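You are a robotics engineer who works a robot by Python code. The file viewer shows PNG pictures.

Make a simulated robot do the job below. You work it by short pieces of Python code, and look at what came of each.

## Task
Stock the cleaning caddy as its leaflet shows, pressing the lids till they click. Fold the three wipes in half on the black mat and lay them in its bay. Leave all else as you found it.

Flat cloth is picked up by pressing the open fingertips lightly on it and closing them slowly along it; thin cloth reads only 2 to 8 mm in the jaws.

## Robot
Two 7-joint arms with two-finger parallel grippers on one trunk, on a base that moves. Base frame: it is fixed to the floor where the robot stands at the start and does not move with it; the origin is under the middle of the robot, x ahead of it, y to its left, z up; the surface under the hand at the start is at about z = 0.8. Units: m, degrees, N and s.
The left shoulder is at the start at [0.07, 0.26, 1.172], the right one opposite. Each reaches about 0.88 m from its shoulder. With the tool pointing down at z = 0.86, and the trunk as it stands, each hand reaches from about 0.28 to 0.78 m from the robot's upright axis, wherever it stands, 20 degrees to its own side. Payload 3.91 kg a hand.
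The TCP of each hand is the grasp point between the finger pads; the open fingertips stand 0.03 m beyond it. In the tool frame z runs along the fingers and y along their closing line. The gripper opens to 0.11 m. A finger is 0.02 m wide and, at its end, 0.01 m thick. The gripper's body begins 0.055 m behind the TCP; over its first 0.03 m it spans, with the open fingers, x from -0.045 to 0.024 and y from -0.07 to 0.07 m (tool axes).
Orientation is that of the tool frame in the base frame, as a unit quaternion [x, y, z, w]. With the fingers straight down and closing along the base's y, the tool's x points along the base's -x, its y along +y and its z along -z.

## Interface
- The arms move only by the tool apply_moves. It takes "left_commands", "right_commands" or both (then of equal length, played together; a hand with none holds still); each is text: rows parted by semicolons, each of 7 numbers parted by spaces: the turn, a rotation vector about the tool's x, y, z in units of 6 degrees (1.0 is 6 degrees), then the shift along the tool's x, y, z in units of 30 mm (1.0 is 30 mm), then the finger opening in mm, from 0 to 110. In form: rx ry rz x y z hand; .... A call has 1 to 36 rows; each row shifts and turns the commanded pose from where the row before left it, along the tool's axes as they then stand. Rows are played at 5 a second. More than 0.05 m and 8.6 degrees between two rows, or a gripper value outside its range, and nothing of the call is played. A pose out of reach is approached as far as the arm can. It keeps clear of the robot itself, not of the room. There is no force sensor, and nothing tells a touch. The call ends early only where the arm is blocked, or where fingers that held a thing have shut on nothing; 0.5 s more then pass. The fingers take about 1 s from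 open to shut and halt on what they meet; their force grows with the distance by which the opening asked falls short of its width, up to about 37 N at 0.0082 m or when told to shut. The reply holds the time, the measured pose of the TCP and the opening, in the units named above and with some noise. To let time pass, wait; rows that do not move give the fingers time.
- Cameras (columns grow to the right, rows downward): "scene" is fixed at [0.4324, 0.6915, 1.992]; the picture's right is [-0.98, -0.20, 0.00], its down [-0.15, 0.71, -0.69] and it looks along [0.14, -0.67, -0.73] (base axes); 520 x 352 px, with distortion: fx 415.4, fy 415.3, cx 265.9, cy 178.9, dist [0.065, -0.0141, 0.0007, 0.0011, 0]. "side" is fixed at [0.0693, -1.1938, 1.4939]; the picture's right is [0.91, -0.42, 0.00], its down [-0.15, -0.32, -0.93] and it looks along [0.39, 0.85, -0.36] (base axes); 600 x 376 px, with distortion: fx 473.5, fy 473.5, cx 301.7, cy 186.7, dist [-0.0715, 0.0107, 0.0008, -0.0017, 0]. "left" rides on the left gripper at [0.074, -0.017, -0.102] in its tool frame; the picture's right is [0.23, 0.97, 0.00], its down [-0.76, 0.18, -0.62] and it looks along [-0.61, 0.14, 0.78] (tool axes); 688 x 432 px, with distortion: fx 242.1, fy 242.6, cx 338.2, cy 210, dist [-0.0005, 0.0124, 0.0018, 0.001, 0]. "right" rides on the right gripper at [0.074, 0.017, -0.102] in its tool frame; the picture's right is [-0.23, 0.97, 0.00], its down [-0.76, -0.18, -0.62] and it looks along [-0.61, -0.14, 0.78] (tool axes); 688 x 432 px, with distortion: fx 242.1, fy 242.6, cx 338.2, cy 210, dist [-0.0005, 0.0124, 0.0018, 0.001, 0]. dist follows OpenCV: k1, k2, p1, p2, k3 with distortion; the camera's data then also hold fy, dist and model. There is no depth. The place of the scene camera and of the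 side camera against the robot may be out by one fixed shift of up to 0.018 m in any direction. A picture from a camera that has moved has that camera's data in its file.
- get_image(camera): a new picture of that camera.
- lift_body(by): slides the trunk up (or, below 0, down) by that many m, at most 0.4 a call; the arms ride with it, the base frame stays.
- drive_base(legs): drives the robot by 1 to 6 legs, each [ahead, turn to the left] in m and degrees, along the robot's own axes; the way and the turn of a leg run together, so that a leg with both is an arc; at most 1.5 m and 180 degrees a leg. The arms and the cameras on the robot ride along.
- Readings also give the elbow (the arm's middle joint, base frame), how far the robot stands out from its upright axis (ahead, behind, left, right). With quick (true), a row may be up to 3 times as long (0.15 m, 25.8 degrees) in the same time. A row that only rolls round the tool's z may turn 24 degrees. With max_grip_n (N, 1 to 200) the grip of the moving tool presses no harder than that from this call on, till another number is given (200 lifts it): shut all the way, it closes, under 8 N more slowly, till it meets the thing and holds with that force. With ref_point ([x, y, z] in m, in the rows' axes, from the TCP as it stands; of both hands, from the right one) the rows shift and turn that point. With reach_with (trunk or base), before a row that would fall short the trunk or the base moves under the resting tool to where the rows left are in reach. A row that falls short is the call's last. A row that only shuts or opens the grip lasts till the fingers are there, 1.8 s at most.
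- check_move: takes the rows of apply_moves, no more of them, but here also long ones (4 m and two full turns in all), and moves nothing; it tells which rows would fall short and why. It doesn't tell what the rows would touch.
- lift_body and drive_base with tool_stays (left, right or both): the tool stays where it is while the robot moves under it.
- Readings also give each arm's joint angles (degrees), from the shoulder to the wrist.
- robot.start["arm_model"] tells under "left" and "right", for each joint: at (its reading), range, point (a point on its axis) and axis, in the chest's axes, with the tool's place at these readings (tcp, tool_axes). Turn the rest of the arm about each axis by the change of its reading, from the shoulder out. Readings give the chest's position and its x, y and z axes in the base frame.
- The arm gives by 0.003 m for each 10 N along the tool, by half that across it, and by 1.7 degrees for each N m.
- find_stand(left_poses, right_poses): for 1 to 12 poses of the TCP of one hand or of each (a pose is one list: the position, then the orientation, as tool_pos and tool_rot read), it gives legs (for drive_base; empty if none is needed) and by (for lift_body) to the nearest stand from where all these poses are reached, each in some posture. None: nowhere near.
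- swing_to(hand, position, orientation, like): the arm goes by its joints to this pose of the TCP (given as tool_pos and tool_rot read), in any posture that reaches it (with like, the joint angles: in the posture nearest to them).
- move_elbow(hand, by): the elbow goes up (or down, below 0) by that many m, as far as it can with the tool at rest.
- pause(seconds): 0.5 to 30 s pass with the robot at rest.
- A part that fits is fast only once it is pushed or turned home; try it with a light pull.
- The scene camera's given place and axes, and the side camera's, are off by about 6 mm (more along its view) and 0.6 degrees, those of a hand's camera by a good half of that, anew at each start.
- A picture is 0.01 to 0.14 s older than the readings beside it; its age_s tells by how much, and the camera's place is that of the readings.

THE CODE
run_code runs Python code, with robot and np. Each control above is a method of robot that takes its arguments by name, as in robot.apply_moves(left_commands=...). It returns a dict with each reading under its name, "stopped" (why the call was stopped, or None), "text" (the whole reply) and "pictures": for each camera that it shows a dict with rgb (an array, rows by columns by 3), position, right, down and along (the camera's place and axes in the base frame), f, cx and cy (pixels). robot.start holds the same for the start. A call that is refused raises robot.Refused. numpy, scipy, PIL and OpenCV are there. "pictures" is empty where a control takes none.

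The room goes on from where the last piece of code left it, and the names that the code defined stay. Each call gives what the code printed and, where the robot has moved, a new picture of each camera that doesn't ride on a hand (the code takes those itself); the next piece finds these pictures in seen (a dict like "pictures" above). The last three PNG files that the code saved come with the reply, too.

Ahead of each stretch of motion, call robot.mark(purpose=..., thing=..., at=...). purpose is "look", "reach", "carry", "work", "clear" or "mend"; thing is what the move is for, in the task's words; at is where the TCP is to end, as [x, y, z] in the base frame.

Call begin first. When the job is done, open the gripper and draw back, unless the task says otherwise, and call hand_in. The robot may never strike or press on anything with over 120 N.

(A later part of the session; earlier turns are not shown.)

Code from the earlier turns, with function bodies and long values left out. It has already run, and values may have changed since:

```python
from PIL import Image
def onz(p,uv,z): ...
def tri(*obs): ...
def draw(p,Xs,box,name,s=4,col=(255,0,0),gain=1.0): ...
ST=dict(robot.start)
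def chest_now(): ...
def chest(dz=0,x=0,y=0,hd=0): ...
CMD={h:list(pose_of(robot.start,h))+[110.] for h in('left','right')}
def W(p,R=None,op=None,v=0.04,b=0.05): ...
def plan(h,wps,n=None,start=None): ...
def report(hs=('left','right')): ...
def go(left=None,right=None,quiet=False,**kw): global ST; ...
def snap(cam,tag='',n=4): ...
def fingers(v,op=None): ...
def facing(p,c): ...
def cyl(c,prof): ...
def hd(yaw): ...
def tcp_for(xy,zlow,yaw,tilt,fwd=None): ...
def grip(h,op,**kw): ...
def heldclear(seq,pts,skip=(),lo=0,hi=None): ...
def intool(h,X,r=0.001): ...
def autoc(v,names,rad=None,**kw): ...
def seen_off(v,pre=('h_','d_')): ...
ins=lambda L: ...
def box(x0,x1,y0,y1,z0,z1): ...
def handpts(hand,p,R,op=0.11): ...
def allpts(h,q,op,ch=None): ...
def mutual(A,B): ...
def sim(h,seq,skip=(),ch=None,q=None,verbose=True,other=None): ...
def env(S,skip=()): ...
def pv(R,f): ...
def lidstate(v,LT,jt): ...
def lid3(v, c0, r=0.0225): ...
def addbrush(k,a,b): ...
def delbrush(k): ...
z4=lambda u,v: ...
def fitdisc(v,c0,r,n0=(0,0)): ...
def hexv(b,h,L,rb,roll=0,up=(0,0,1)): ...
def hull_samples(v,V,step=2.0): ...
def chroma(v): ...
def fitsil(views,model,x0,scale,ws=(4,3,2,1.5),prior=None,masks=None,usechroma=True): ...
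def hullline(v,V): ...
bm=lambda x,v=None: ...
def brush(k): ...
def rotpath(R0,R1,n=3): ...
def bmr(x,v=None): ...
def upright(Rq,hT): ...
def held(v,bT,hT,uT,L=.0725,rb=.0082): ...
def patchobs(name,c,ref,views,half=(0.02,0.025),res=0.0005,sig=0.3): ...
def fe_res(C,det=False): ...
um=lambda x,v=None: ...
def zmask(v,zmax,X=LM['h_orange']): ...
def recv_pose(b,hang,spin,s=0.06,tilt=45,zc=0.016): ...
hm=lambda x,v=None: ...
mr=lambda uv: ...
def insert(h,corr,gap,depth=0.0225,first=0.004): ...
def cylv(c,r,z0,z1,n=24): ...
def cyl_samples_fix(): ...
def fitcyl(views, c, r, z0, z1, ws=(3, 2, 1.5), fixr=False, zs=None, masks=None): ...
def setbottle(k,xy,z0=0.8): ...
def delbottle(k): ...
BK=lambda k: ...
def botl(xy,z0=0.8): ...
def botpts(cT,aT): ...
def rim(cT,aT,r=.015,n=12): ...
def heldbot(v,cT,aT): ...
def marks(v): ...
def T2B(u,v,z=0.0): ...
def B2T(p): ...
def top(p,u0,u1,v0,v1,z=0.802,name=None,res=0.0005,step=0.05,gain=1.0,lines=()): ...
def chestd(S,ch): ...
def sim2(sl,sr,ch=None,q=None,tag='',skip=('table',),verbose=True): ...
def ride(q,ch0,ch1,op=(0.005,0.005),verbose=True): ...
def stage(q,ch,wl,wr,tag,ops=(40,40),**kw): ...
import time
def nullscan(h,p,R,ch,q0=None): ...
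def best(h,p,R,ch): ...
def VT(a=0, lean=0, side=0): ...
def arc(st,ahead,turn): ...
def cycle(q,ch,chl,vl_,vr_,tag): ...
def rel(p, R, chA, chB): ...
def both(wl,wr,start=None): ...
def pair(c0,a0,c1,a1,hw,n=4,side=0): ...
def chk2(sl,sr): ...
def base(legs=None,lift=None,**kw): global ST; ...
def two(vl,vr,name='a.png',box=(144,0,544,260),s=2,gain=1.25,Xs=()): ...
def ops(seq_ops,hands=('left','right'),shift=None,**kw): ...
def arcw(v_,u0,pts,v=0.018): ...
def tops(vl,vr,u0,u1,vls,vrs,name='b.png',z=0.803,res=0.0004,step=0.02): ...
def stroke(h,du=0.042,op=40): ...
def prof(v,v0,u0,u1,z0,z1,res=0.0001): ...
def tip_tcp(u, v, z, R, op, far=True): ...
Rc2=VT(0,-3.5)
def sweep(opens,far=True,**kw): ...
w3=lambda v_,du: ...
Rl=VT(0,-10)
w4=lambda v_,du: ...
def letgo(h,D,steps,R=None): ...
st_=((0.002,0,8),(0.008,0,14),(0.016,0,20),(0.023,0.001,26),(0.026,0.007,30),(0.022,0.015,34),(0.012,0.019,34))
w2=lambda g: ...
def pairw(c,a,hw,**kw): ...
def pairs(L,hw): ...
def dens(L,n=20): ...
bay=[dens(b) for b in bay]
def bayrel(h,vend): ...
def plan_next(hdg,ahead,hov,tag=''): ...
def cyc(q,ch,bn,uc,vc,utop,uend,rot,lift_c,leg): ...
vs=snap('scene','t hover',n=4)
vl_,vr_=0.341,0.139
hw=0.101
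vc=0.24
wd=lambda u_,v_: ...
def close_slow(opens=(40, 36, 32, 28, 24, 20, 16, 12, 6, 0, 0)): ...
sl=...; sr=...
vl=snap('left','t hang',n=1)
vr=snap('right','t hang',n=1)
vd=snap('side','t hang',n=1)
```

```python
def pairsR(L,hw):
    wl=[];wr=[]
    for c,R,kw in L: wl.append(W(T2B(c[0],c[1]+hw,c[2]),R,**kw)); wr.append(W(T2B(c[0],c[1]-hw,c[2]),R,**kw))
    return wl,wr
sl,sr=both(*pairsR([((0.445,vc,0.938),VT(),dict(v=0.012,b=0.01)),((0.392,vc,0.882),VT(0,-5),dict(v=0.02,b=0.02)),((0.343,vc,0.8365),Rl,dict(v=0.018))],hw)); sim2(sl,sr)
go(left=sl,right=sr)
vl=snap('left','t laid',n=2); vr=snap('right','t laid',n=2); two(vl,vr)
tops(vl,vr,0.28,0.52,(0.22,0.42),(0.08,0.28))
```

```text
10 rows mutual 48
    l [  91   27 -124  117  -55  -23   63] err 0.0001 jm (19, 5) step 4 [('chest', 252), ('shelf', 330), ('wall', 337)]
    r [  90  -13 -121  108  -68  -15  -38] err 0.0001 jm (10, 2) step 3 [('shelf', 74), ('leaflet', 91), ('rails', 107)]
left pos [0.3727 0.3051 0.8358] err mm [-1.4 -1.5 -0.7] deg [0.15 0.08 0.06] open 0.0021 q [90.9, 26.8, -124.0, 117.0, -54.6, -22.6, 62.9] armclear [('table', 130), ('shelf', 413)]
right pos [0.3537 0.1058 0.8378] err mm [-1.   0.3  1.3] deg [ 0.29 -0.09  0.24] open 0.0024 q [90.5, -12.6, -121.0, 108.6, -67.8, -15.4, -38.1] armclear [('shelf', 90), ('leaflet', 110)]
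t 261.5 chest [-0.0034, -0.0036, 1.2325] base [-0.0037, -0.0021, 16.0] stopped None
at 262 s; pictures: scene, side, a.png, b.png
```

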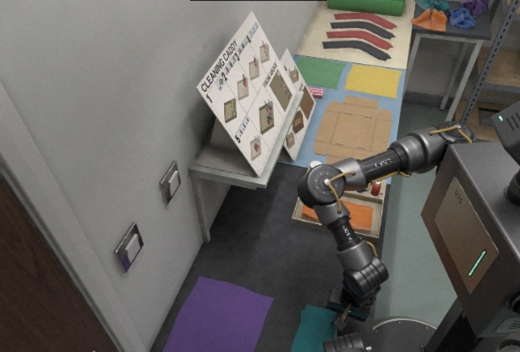

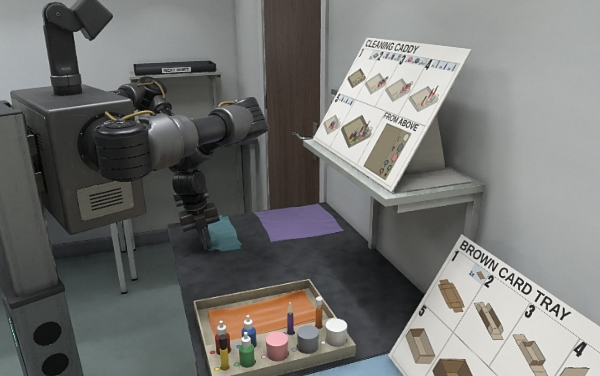

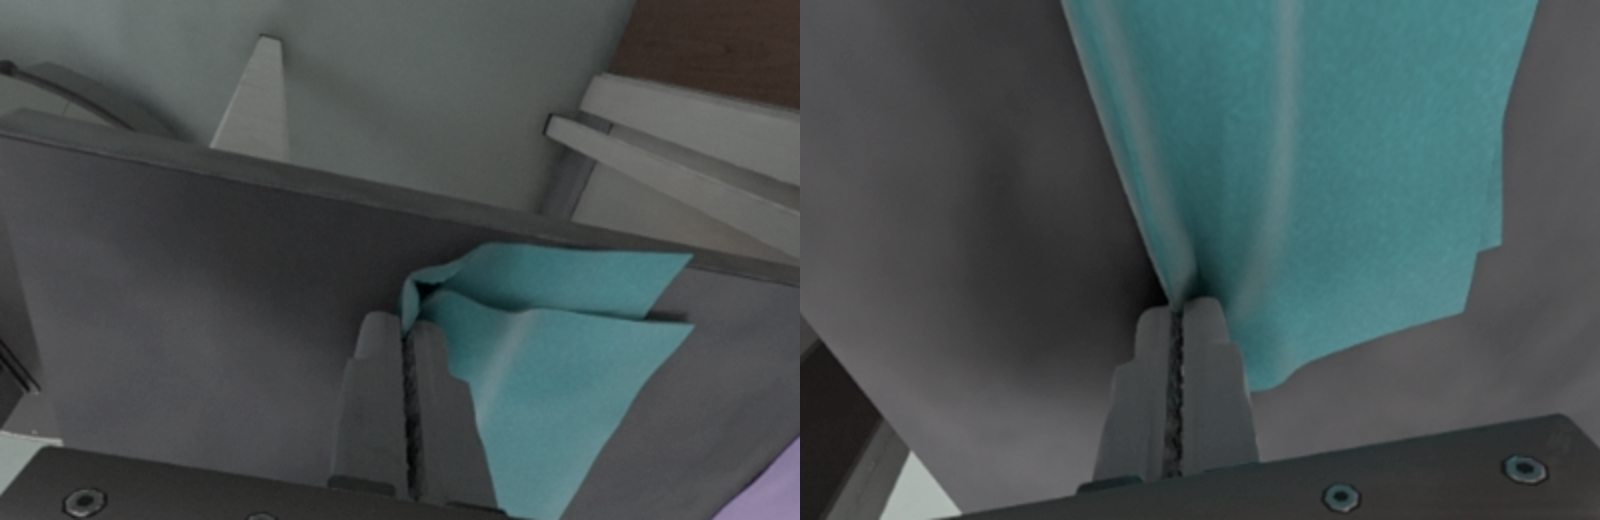

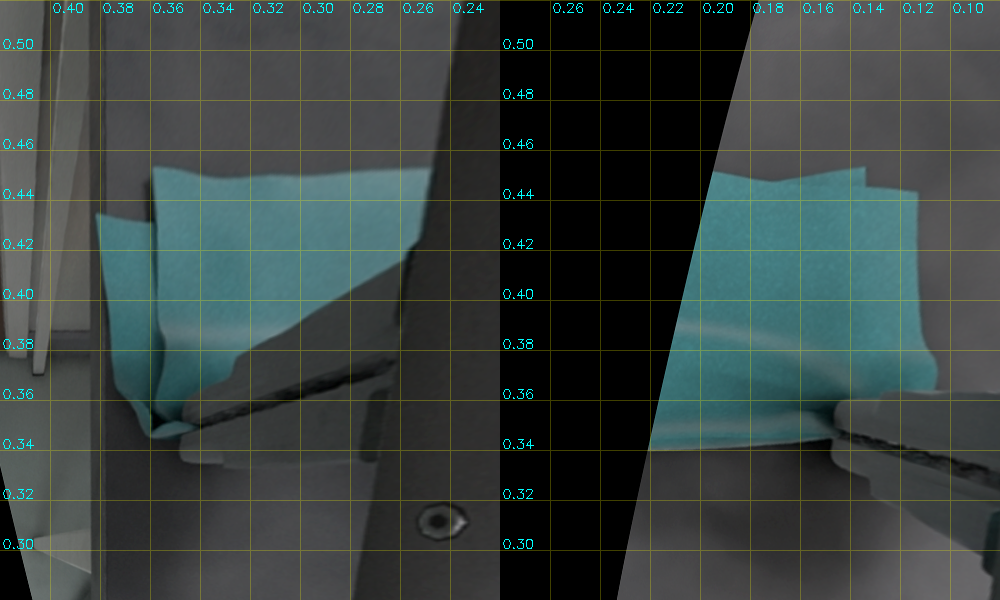

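```python
sl,sr=letgo('left',T2B(-1,0),st_,Rc2),letgo('right',T2B(-1,0),st_,Rc2); sim2(sl,sr)
robot.mark(purpose='clear',thing='teal wipe (folded on the mat)',at=sl[-1][0].tolist())
go(left=sl,right=sr)
vl=snap('left','t rel',n=2); vr=snap('right','t rel',n=2); two(vl,vr,box=(244,60,544,220),s=2.7,gain=1.4)
tops(vl,vr,0.28,0.50,(0.22,0.42),(0.08,0.28))
```

```text
7 rows mutual 48
    l [  94   26 -123  117  -58  -13   65] err 0.0002 jm (22, 3) step 3 [('chest', 244), ('shelf', 403), ('rails', 418)]
    r [  92   -9 -117  110  -66  -10  -41] err 0.0001 jm (10, 2) step 2 [('shelf', 80), ('leaflet', 99), ('rails', 112)]
left pos [0.3625 0.3077 0.8559] err mm [ 0.3 -0.   0.4] deg [0.01 0.09 0.15] open 0.0347 q [94.0, 26.3, -122.7, 117.3, -59.0, -13.5, 65.2] armclear [('table', 153), ('shelf', 403)]
right pos [0.3431 0.1066 0.8558] err mm [ 0.3 -0.   0.3] deg [-0.   -0.07  0.15] open 0.0336 q [91.6, -9.3, -117.1, 110.2, -66.2, -9.9, -40.7] armclear [('shelf', 79), ('leaflet', 98)]
t 263.8 chest [-0.0024, -0.0032, 1.2326] base [-0.0037, -0.0021, 16.0] stopped None
at 264 s; pictures: scene, side, a.png, b.png
```

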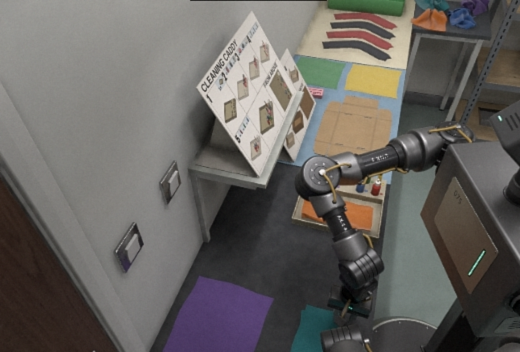

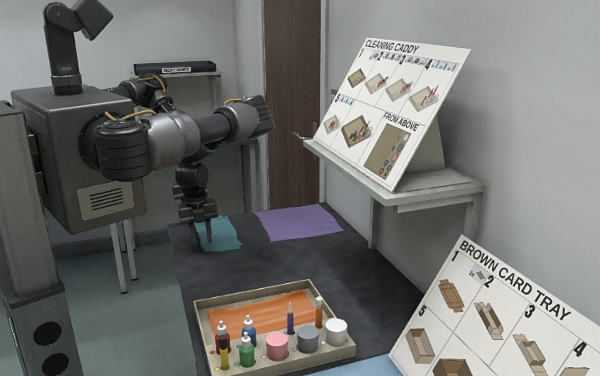

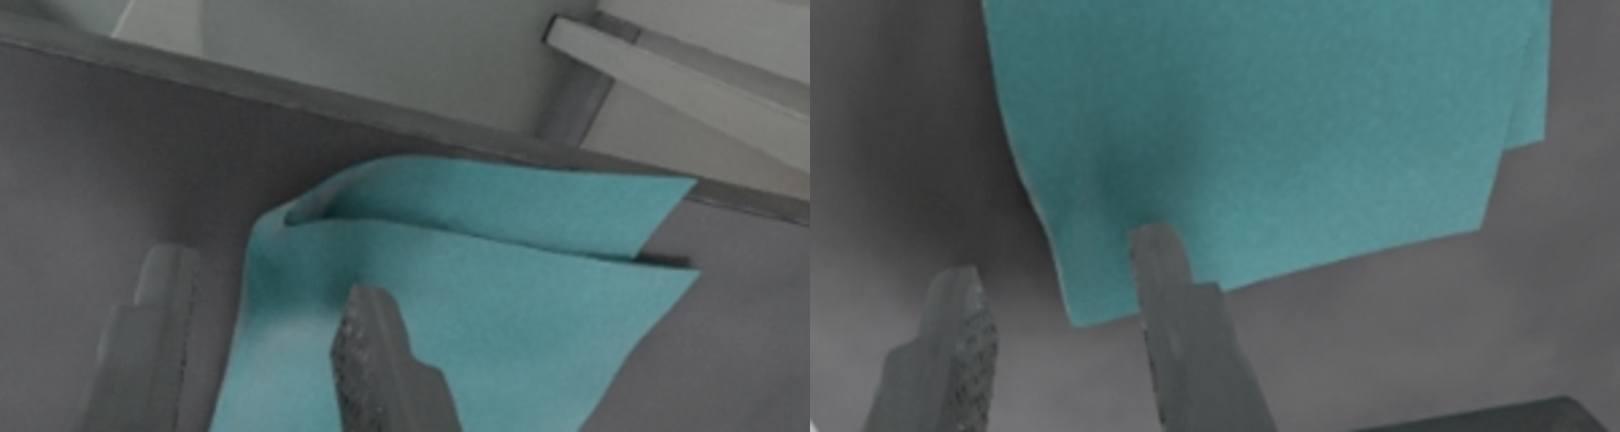

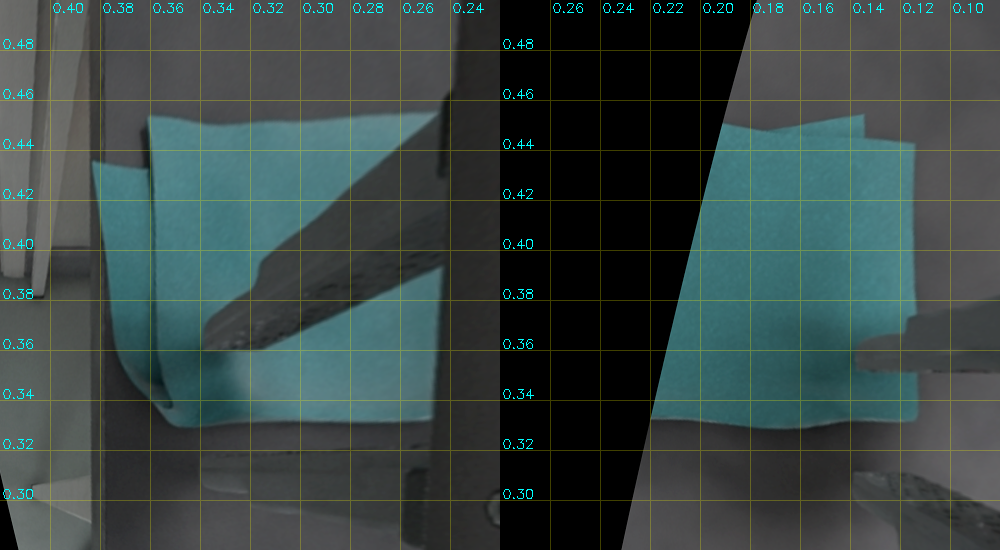

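```python
vd=snap('side','t rel',n=6); vs=snap('scene','t rel',n=6); vl=snap('left','t rel b',n=4); vr=snap('right','t rel b',n=4)
Image.fromarray(np.hstack([draw(vd,[],(180,200,260,260),None,10,gain=1.4),draw(vs,[],(280,292,360,352),None,10,gain=1.4)])).save('a.png')
two(vl,vr,'b.png',box=(284,90,424,210),s=5.5,gain=1.5)
```

```text
at 264 s; pictures: a.png, b.png
```

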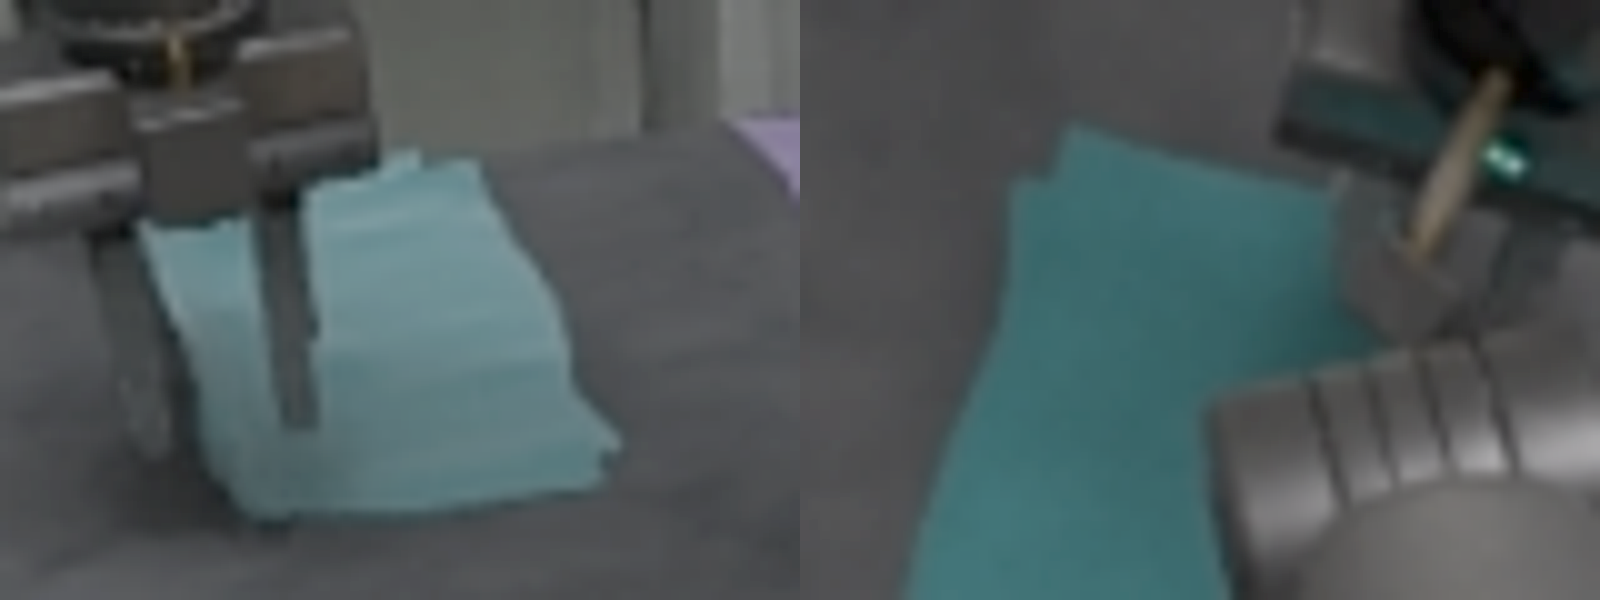

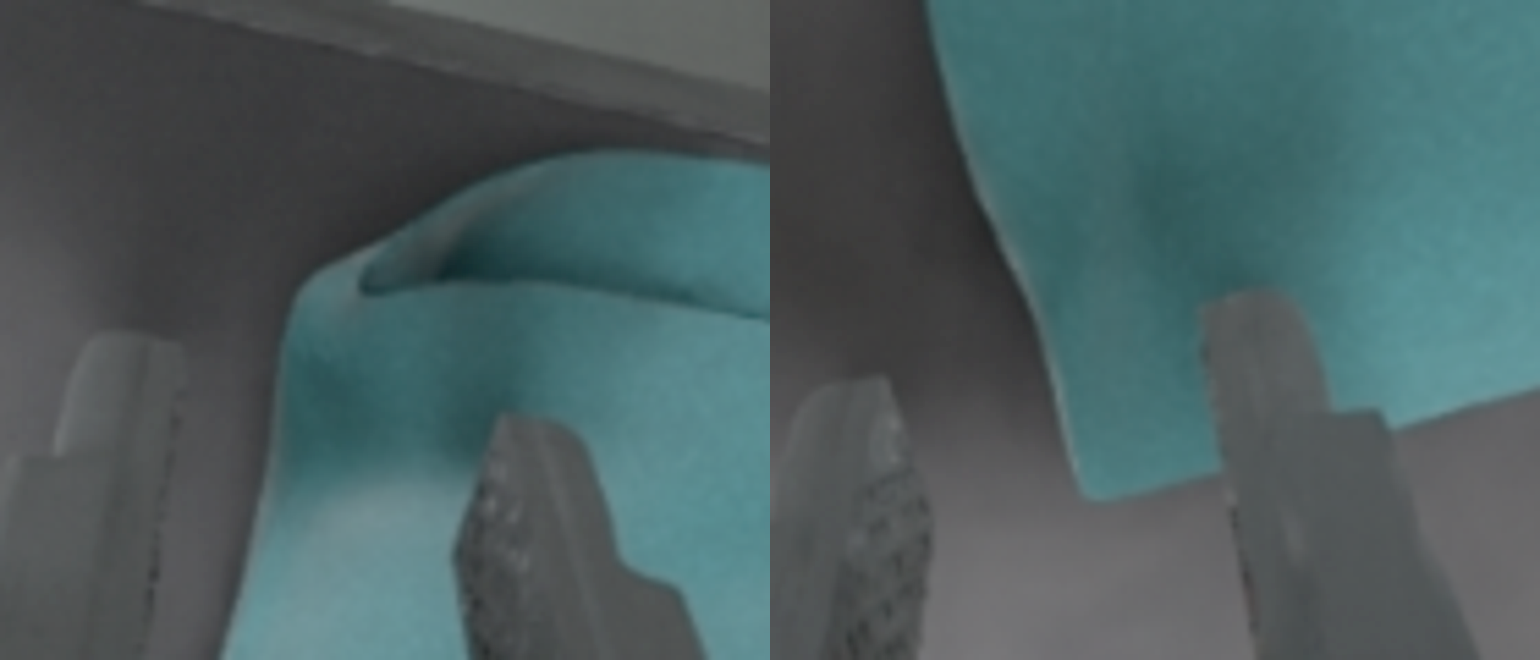

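```python
Rd=VT(0,-1.5)
gl=tip_tcp(0.362,0.319,0.8009,Rd,36); gr=tip_tcp(0.350,0.130,0.8009,Rd,36)
def wdrag(g,d): return [W(g+[0,0,0.008],Rd,36,v=0.012,b=0.002),W(g,v=0.004,b=0.0003),W(g+T2B(*d),v=0.004)]
a1,b1_=both(wdrag(gl,(0,0))[:2],wdrag(gr,(0,0))[:2])
a2,b2_=both([W(gl+T2B(-0.015,0.007),v=0.004)],[W(gr+T2B(0.010,0.007),v=0.004)],start={'left':a1[-1],'right':b1_[-1]})
sl,sr=a1+[a1[-1]]+a2,b1_+[b1_[-1]]+b2_; sim2(sl,sr)
robot.mark(purpose='mend',thing='teal wipe (square up its top layer)',at=sl[-1][0].tolist())
go(left=sl,right=sr)
vl=snap('left','t sq',n=2); vr=snap('right','t sq',n=2); two(vl,vr,box=(244,60,544,220),s=2.7,gain=1.4)
tops(vl,vr,0.28,0.50,(0.22,0.42),(0.08,0.28))
```

```text
11 rows mutual 34
    l [  91   23 -123  114  -58  -14   66] err 0.0002 jm (24, 3) step 2 [('chest', 255), ('shelf', 374), ('rails', 388)]
    r [  89   -7 -119  106  -63  -10  -46] err 0.0001 jm (14, 2) step 1 [('shelf', 67), ('leaflet', 87), ('rails', 98)]
left pos [0.3587 0.2927 0.8314] err mm [ 0.7 -0.3  1. ] deg [-0.18 -0.19  0.07] open 0.0347 q [90.3, 23.2, -123.6, 113.9, -57.9, -14.2, 65.1] armclear [('table', 129), ('shelf', 389)]
right pos [0.352  0.1026 0.8317] err mm [-0.8 -1.1  1.3] deg [-0.01 -0.04  0.07] open 0.0364 q [88.1, -7.3, -119.3, 106.2, -63.5, -10.8, -46.5] armclear [('shelf', 69), ('leaflet', 88)]
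t 266.3 chest [-0.003, -0.0037, 1.2366] base [-0.0037, -0.0021, 16.0] stopped None
at 266 s; pictures: scene, side, a.png, b.png
```

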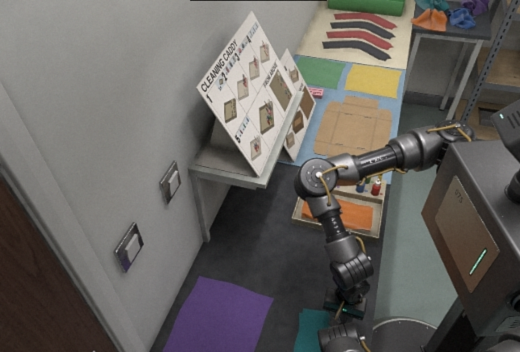

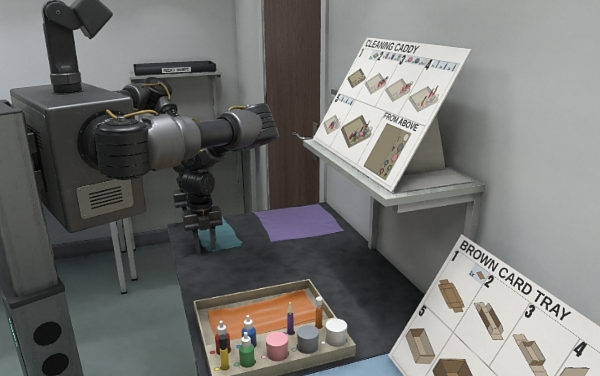

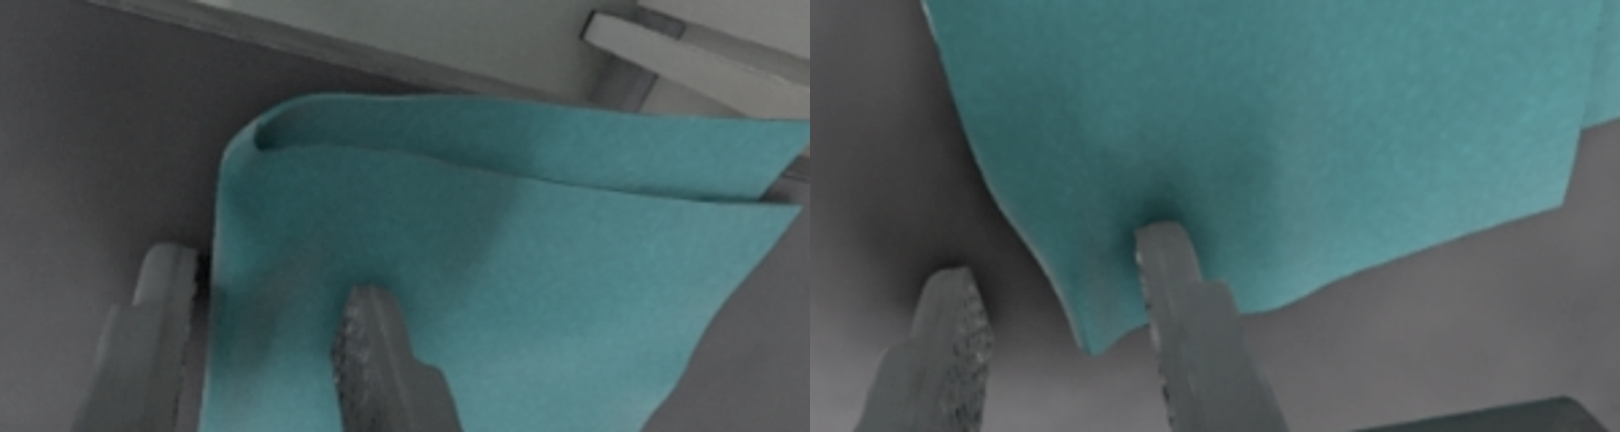

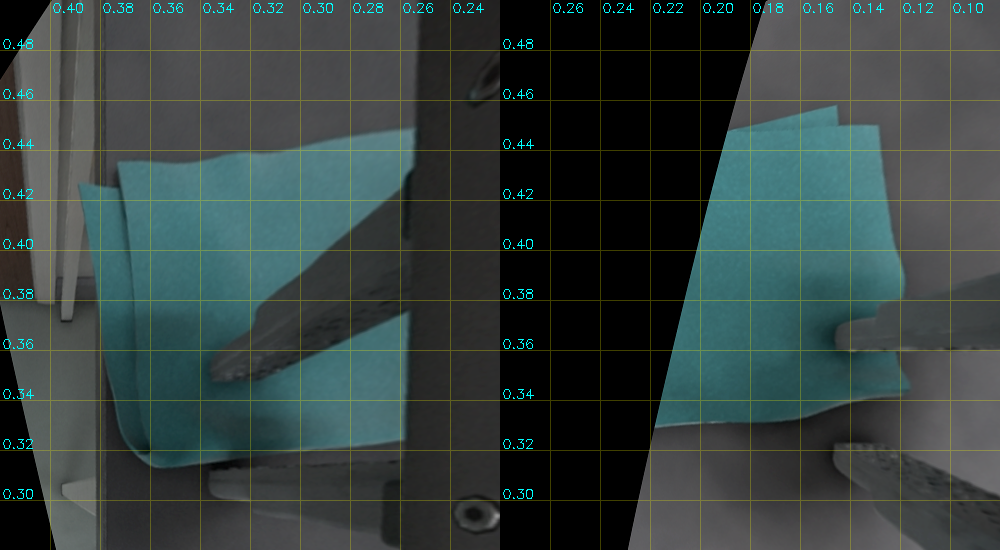

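```python
gl=tip_tcp(0.3395,0.329,0.8012,Rc2,34); gr=tip_tcp(0.3605,0.137,0.8012,Rc2,34)
pl=CMD['left'][0]
sl=plan('left',[W(pl+[0,0,0.006],Rc2,34,v=0.005,b=0.002),W(gl+[0,0,0.006],v=0.006,b=0.002),W(gl,v=0.004)]); sr=plan('right',[W(gr,Rc2,34,v=0.003)],n=len(sl))
robot.mark(purpose='reach',thing='folded teal wipe',at=gl.tolist())
go(left=sl,right=sr)
sweep([30,26,22,18,14,10,6,0,0])
vl=snap('left','t pinch2',n=2); vr=snap('right','t pinch2',n=2); two(vl,vr,box=(244,60,544,220),s=2.7,gain=1.4)
tops(vl,vr,0.28,0.50,(0.22,0.42),(0.08,0.28))
```

```text
left pos [0.3502 0.2964 0.8315] err mm [-0.6 -0.3  1.4] deg [ 0.17  0.08 -0.01] open 0.0347 q [90.0, 24.5, -123.9, 116.6, -57.8, -17.6, 66.0] armclear [('table', 128), ('shelf', 399)]
right pos [0.3533 0.1034 0.8313] err mm [ 0.  -0.2  1.2] deg [ 0.01  0.09 -0.01] open 0.0329 q [88.2, -8.3, -119.7, 106.3, -64.4, -12.0, -45.1] armclear [('shelf', 72), ('leaflet', 91)]
t 267.4 chest [-0.003, -0.0036, 1.2367] base [-0.0037, -0.0021, 16.0] stopped None
left pos [0.3653 0.295  0.8321] err mm [-0.4 -0.3  1.1] deg [ 0.17  0.08 -0.01] open 0.0028 q [90.1, 23.7, -123.1, 113.7, -57.7, -15.6, 64.3] armclear [('table', 129), ('shelf', 392)]
right pos [0.3675 0.1021 0.832 ] err mm [-0.7 -0.1  1. ] deg [0.17 0.08 0.15] open 0.0024 q [88.6, -6.9, -119.9, 105.1, -63.7, -11.3, -47.9] armclear [('shelf', 68), ('leaflet', 87)]
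t 269.7 chest [-0.0032, -0.0036, 1.2366] base [-0.0037, -0.0021, 16.0] stopped None
at 270 s; pictures: scene, side, a.png, b.png
```

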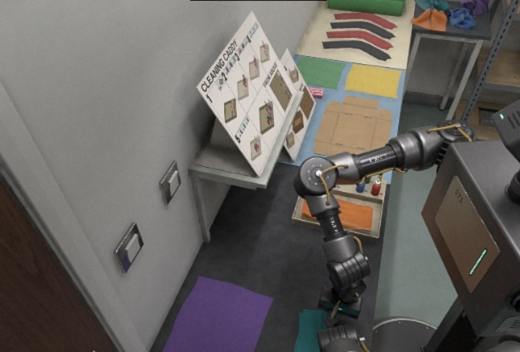

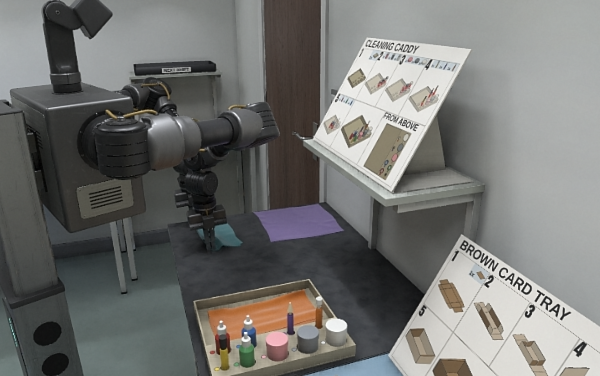

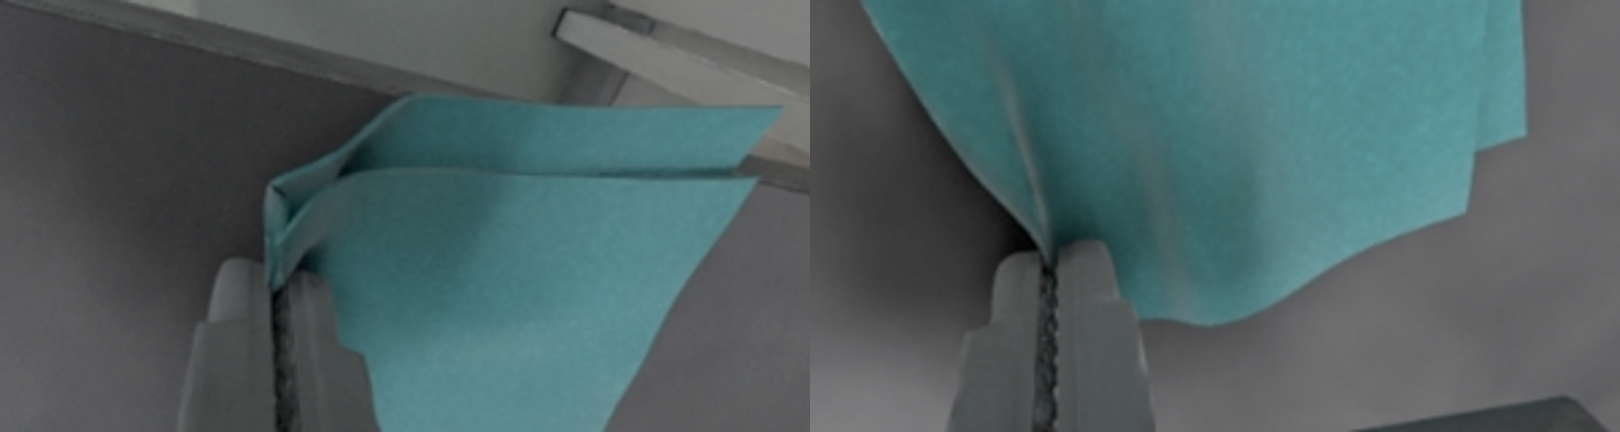

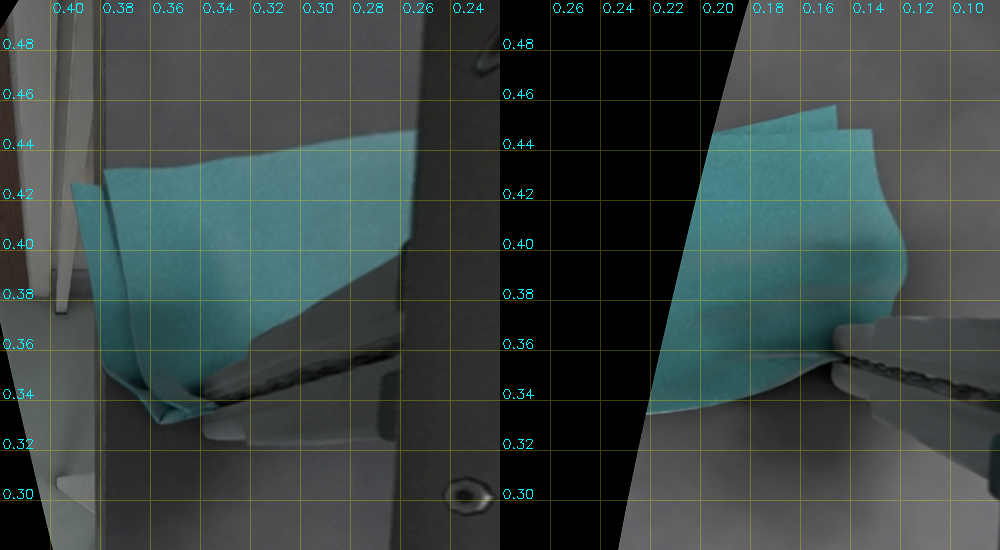

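```python
hw=0.0968; vc=0.233; UC=0.402
sl,sr=both(*pairs([((0.353,vc,0.87),3,dict(v=0.018,b=0.02)),((0.378,vc,0.925),0,dict(v=0.022,b=0.02)),((0.388,vc-0.006,0.965),-4,dict(v=0.022,b=0.02)),((0.39,0.215,0.992),-10,dict(v=0.018))],hw))
q=sim2(sl,sr,tag='lift'); b1=tuple(ST['robot x, y, heading']); b2=arc(b1,0,-56.5); ch2=chest(0.064,*b2); P=ride(q,chest_now(),ch2); print([B2T(P[h][0]).round(3) for h in P])
robot.mark(purpose='carry',thing='folded teal wipe',at=T2B(UC+hw,-0.217,0.846).tolist())
go(left=sl,right=sr)
vl=snap('left','t lifted',n=1); vr=snap('right','t lifted',n=1); two(vl,vr,box=(244,40,444,220),s=4,gain=1.4)
vd=snap('side','t lifted',n=1); draw(vd,[],(150,150,300,270),'b.png',6,gain=1.3);
```

```text
lift 10 rows mutual 38
    l [ 109   18 -115  107  -67   11   56] err 0.0001 jm (17, 5) step 4 [('chest', 261), ('shelf', 323), ('rails', 339)]
    r [ 106    2 -106  117  -69    8  -34] err 0.0002 jm (15, 5) step 5 [('shelf', 67), ('leaflet', 85), ('rails', 98)]
ride [('l:shelf', 28), ('l:rails', 45), ('l:leaflet', 57), ('r:redT', 120)]
[array([ 0.483, -0.173,  0.991]), array([ 0.306, -0.249,  0.991])]
left pos [0.4353 0.2695 0.992 ] err mm [ 0.6 -0.4  0. ] deg [0.   0.   0.23] open 0.0028 q [108.7, 17.7, -115.3, 107.1, -66.4, 11.5, 56.1] armclear [('table', 289), ('shelf', 322)]
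right pos [0.3833 0.0828 0.9909] err mm [ 0.4 -0.6 -1.1] deg [-0.02 -0.16 -0.03] open 0.0024 q [106.3, 2.1, -105.8, 117.5, -69.3, 7.5, -33.7] armclear [('leaflet', 122), ('shelf', 125)]
t 272.2 chest [-0.0021, -0.0031, 1.2372] base [-0.0037, -0.0021, 16.0] stopped None
at 273 s; pictures: scene, side, a.png, b.png
```

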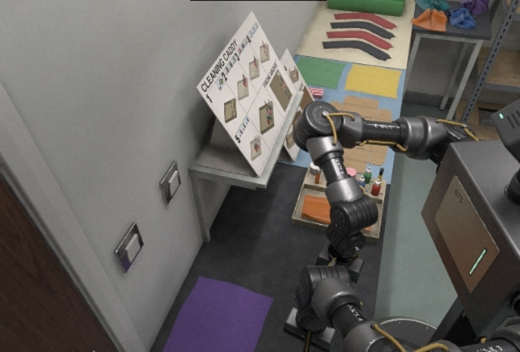

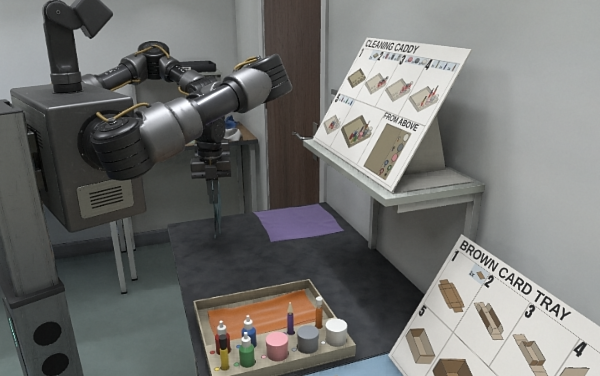

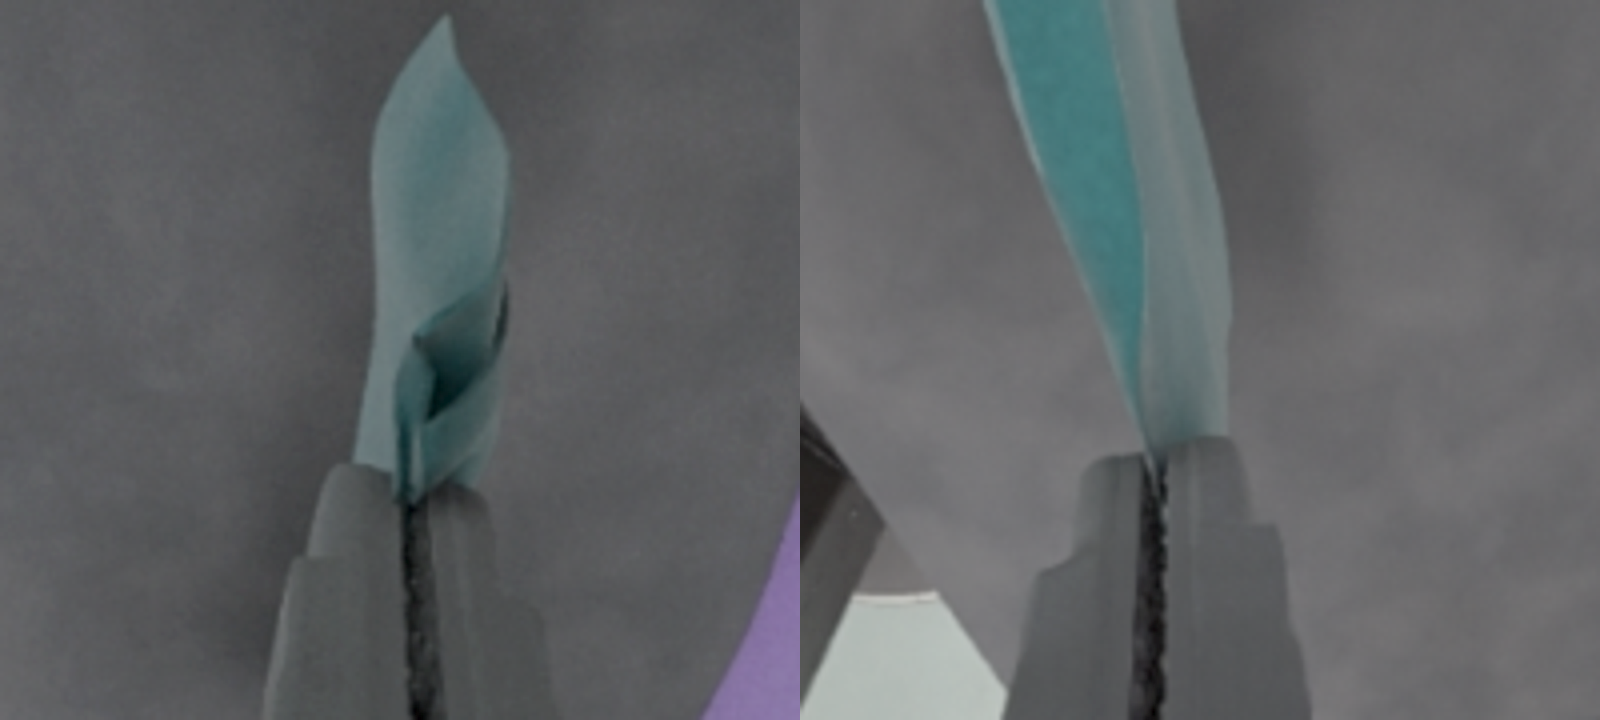

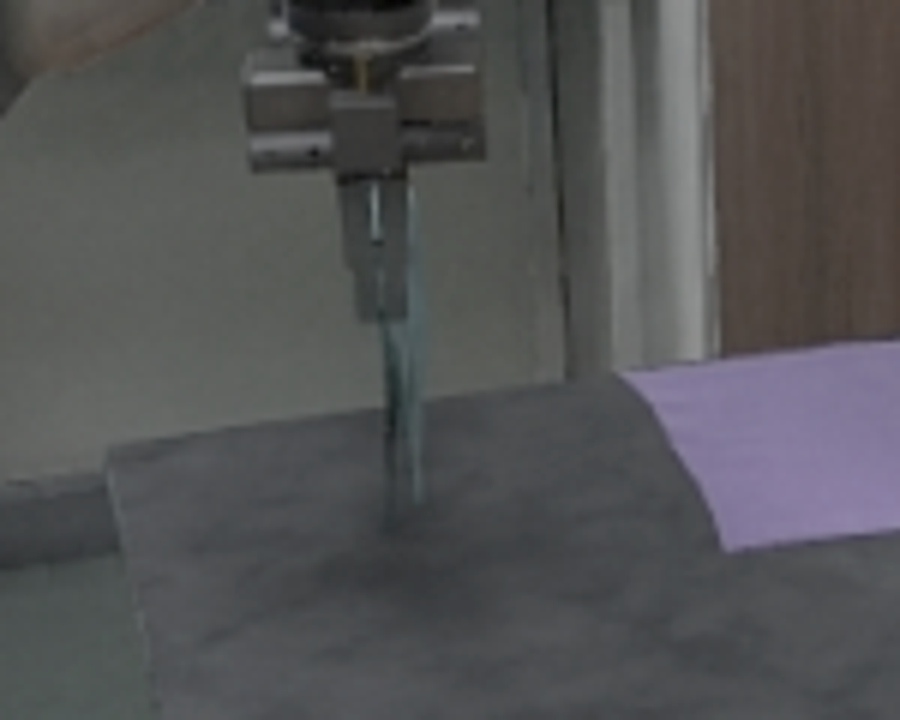

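```python
base([[0,-56.5]]); time.sleep(1.0)
print([B2T(CMD[h][0]).round(3) for h in CMD], np.linalg.norm(CMD['left'][0]-CMD['right'][0]))
vd=snap('side','t over',n=2); vs=snap('scene','t over',n=2)
Image.fromarray(np.hstack([draw(vd,[],(190,225,320,335),None,6,gain=1.3),draw(vs,[],(275,140,405,250),None,6,gain=1.3)])).save('b.png')
vl=snap('left','t over',n=1); vr=snap('right','t over',n=1); two(vl,vr,box=(244,20,444,220),s=4,gain=1.4)
```

```text
base [-0.003, -0.0034, -40.5] chest [-0.002, -0.0032, 1.2372] stopped None t 276.7 [array([ 0.4838, -0.1767,  0.9924]), array([ 0.3052, -0.2526,  0.9911])]
[array([ 0.484, -0.177,  0.992]), array([ 0.305, -0.253,  0.991])] 0.1940032216227349
at 277 s; pictures: scene, side, b.png, a.png
```

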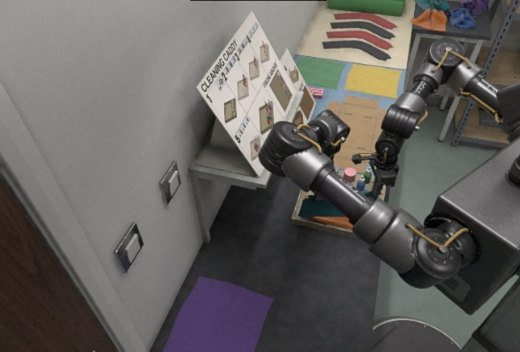

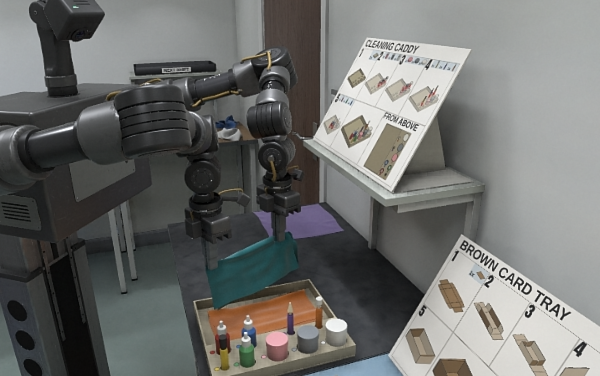

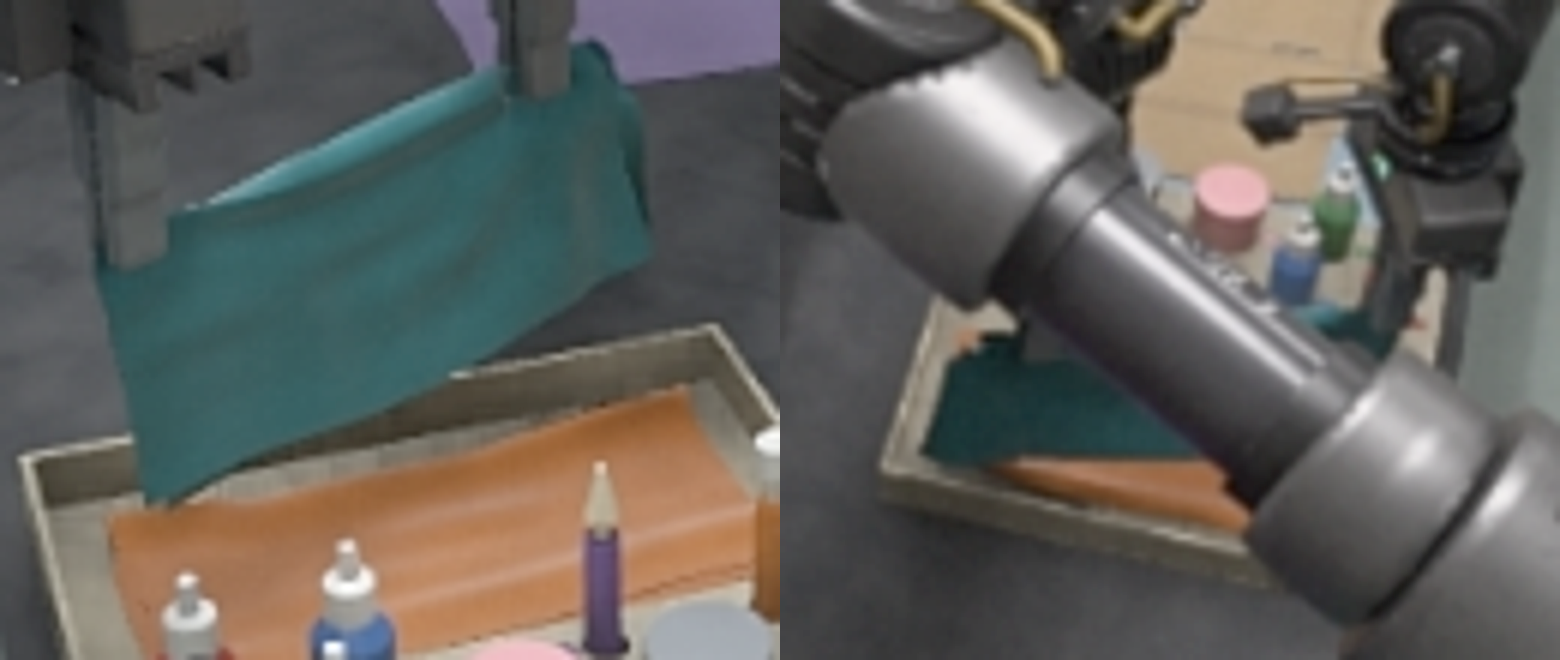

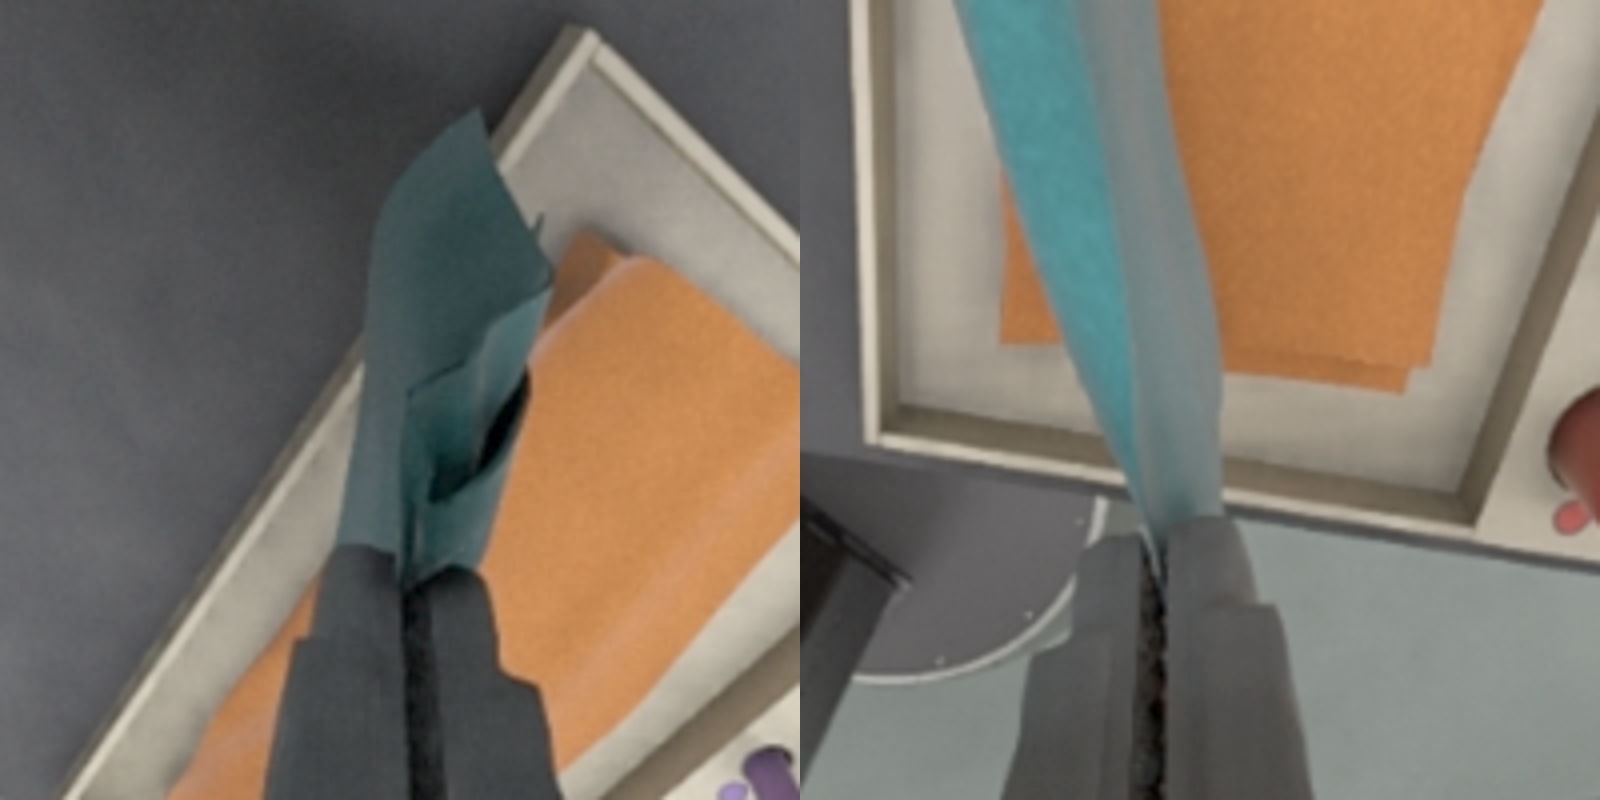

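```python
def onsheet(v,uv):
    pl,pr=CMD['left'][0],CMD['right'][0]; a=(pl-pr); a[2]=0; a/=np.linalg.norm(a); n=np.cross(a,[0,0,1]); c=(pl+pr)/2
    o=v['position']; d=onz(v,np.array(uv,float),0.8)-o; X=o+d*((c-o)@n)/(d@n); return np.array([(X-c)@a,X[2]]).round(4)
for nm,px in(('low near',(148,505)),('low near 2',(168,505)),('low far',(650,262)),('top near',(98,265)),('top far',(600,42)),('tipR',(140,265)),('tipL',(545,97))): print(nm,onsheet(vd,(190+px[0]/6-.42,225+px[1]/6-.42)))
X=tri([vl,vs],[np.array([244+478/4,20+108/4]),np.array([275+(922-780)/6,140+455/6])]) if False else None
for z in(0.85,0.86,0.87):
    for px in((478,108),(541,212)):
        X=onz(vl,np.array([244+px[0]/4,20+px[1]/4]),z); pl,pr=CMD['left'][0],CMD['right'][0]; a=(pl-pr)/np.linalg.norm(pl-pr); print(z,px,round(float((X-(pl+pr)/2)@a),4))
```

```text
low near [-0.0978  0.8516]
low near 2 [-0.0892  0.8475]
low far [0.1598 0.8553]
top near [-0.1098  0.9612]
top far [0.1329 0.9706]
tipR [-0.0925  0.9543]
tipL [0.1026 0.9557]
0.85 (478, 108) 0.1546
0.85 (541, 212) 0.1392
0.86 (478, 108) 0.1553
0.86 (541, 212) 0.1405
0.87 (478, 108) 0.156
0.87 (541, 212) 0.1418
at 277 s; pictures: none, as the robot has not moved
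```

```python
UC=0.397; hw=0.097
L1=[((0.395,-0.265,0.99),-78,dict(v=0.02)),((UC,-0.305,0.98),-87,dict(v=0.016,b=0.02)),((UC,-0.322,0.963),-90,dict(v=0.012))]
sl,sr=both(*pairs(L1,hw)); q=sim2(sl,sr); chk2(sl,sr)
go(left=sl,right=sr); time.sleep(0.8)
vl=snap('left','t over bay',n=1); vr=snap('right','t over bay',n=1); two(vl,vr,box=(144,0,544,260),s=2,gain=1.3,Xs=bay)
```

```text
10 rows mutual 36
    l [ 104   -5 -123   69  -62   25   22] err 0.0002 jm (18, 2) step 4 [('shelf', 27), ('orange', 37), ('purple', 45)]
    r [ 103   11 -110  116  -69    4  -22] err 0.0002 jm (14, 5) step 2 [('redT', 48), ('redC', 53), ('blueT', 64)]
every row is in reach
left pos [ 0.4604 -0.3684  0.963 ] err mm [-0.5 -0.5  0. ] deg [-0.11  0.01 -0.12] open 0.0028 q [103.4, -4.8, -122.0, 69.1, -62.9, 23.9, 21.1] armclear [('shelf', 68), ('leaflet', 88)]
right pos [ 0.2677 -0.3497  0.963 ] err mm [-0.1 -0.4  0. ] deg [ 0.34 -0.13 -0.12] open 0.0024 q [102.3, 11.7, -109.0, 116.2, -69.8, 3.7, -22.1] armclear [('redT', 159), ('blueT', 166)]
t 279.6 chest [-0.0024, -0.0039, 1.2371] base [-0.003, -0.0034, -40.5] stopped None
at 280 s; pictures: scene, side, a.png
```

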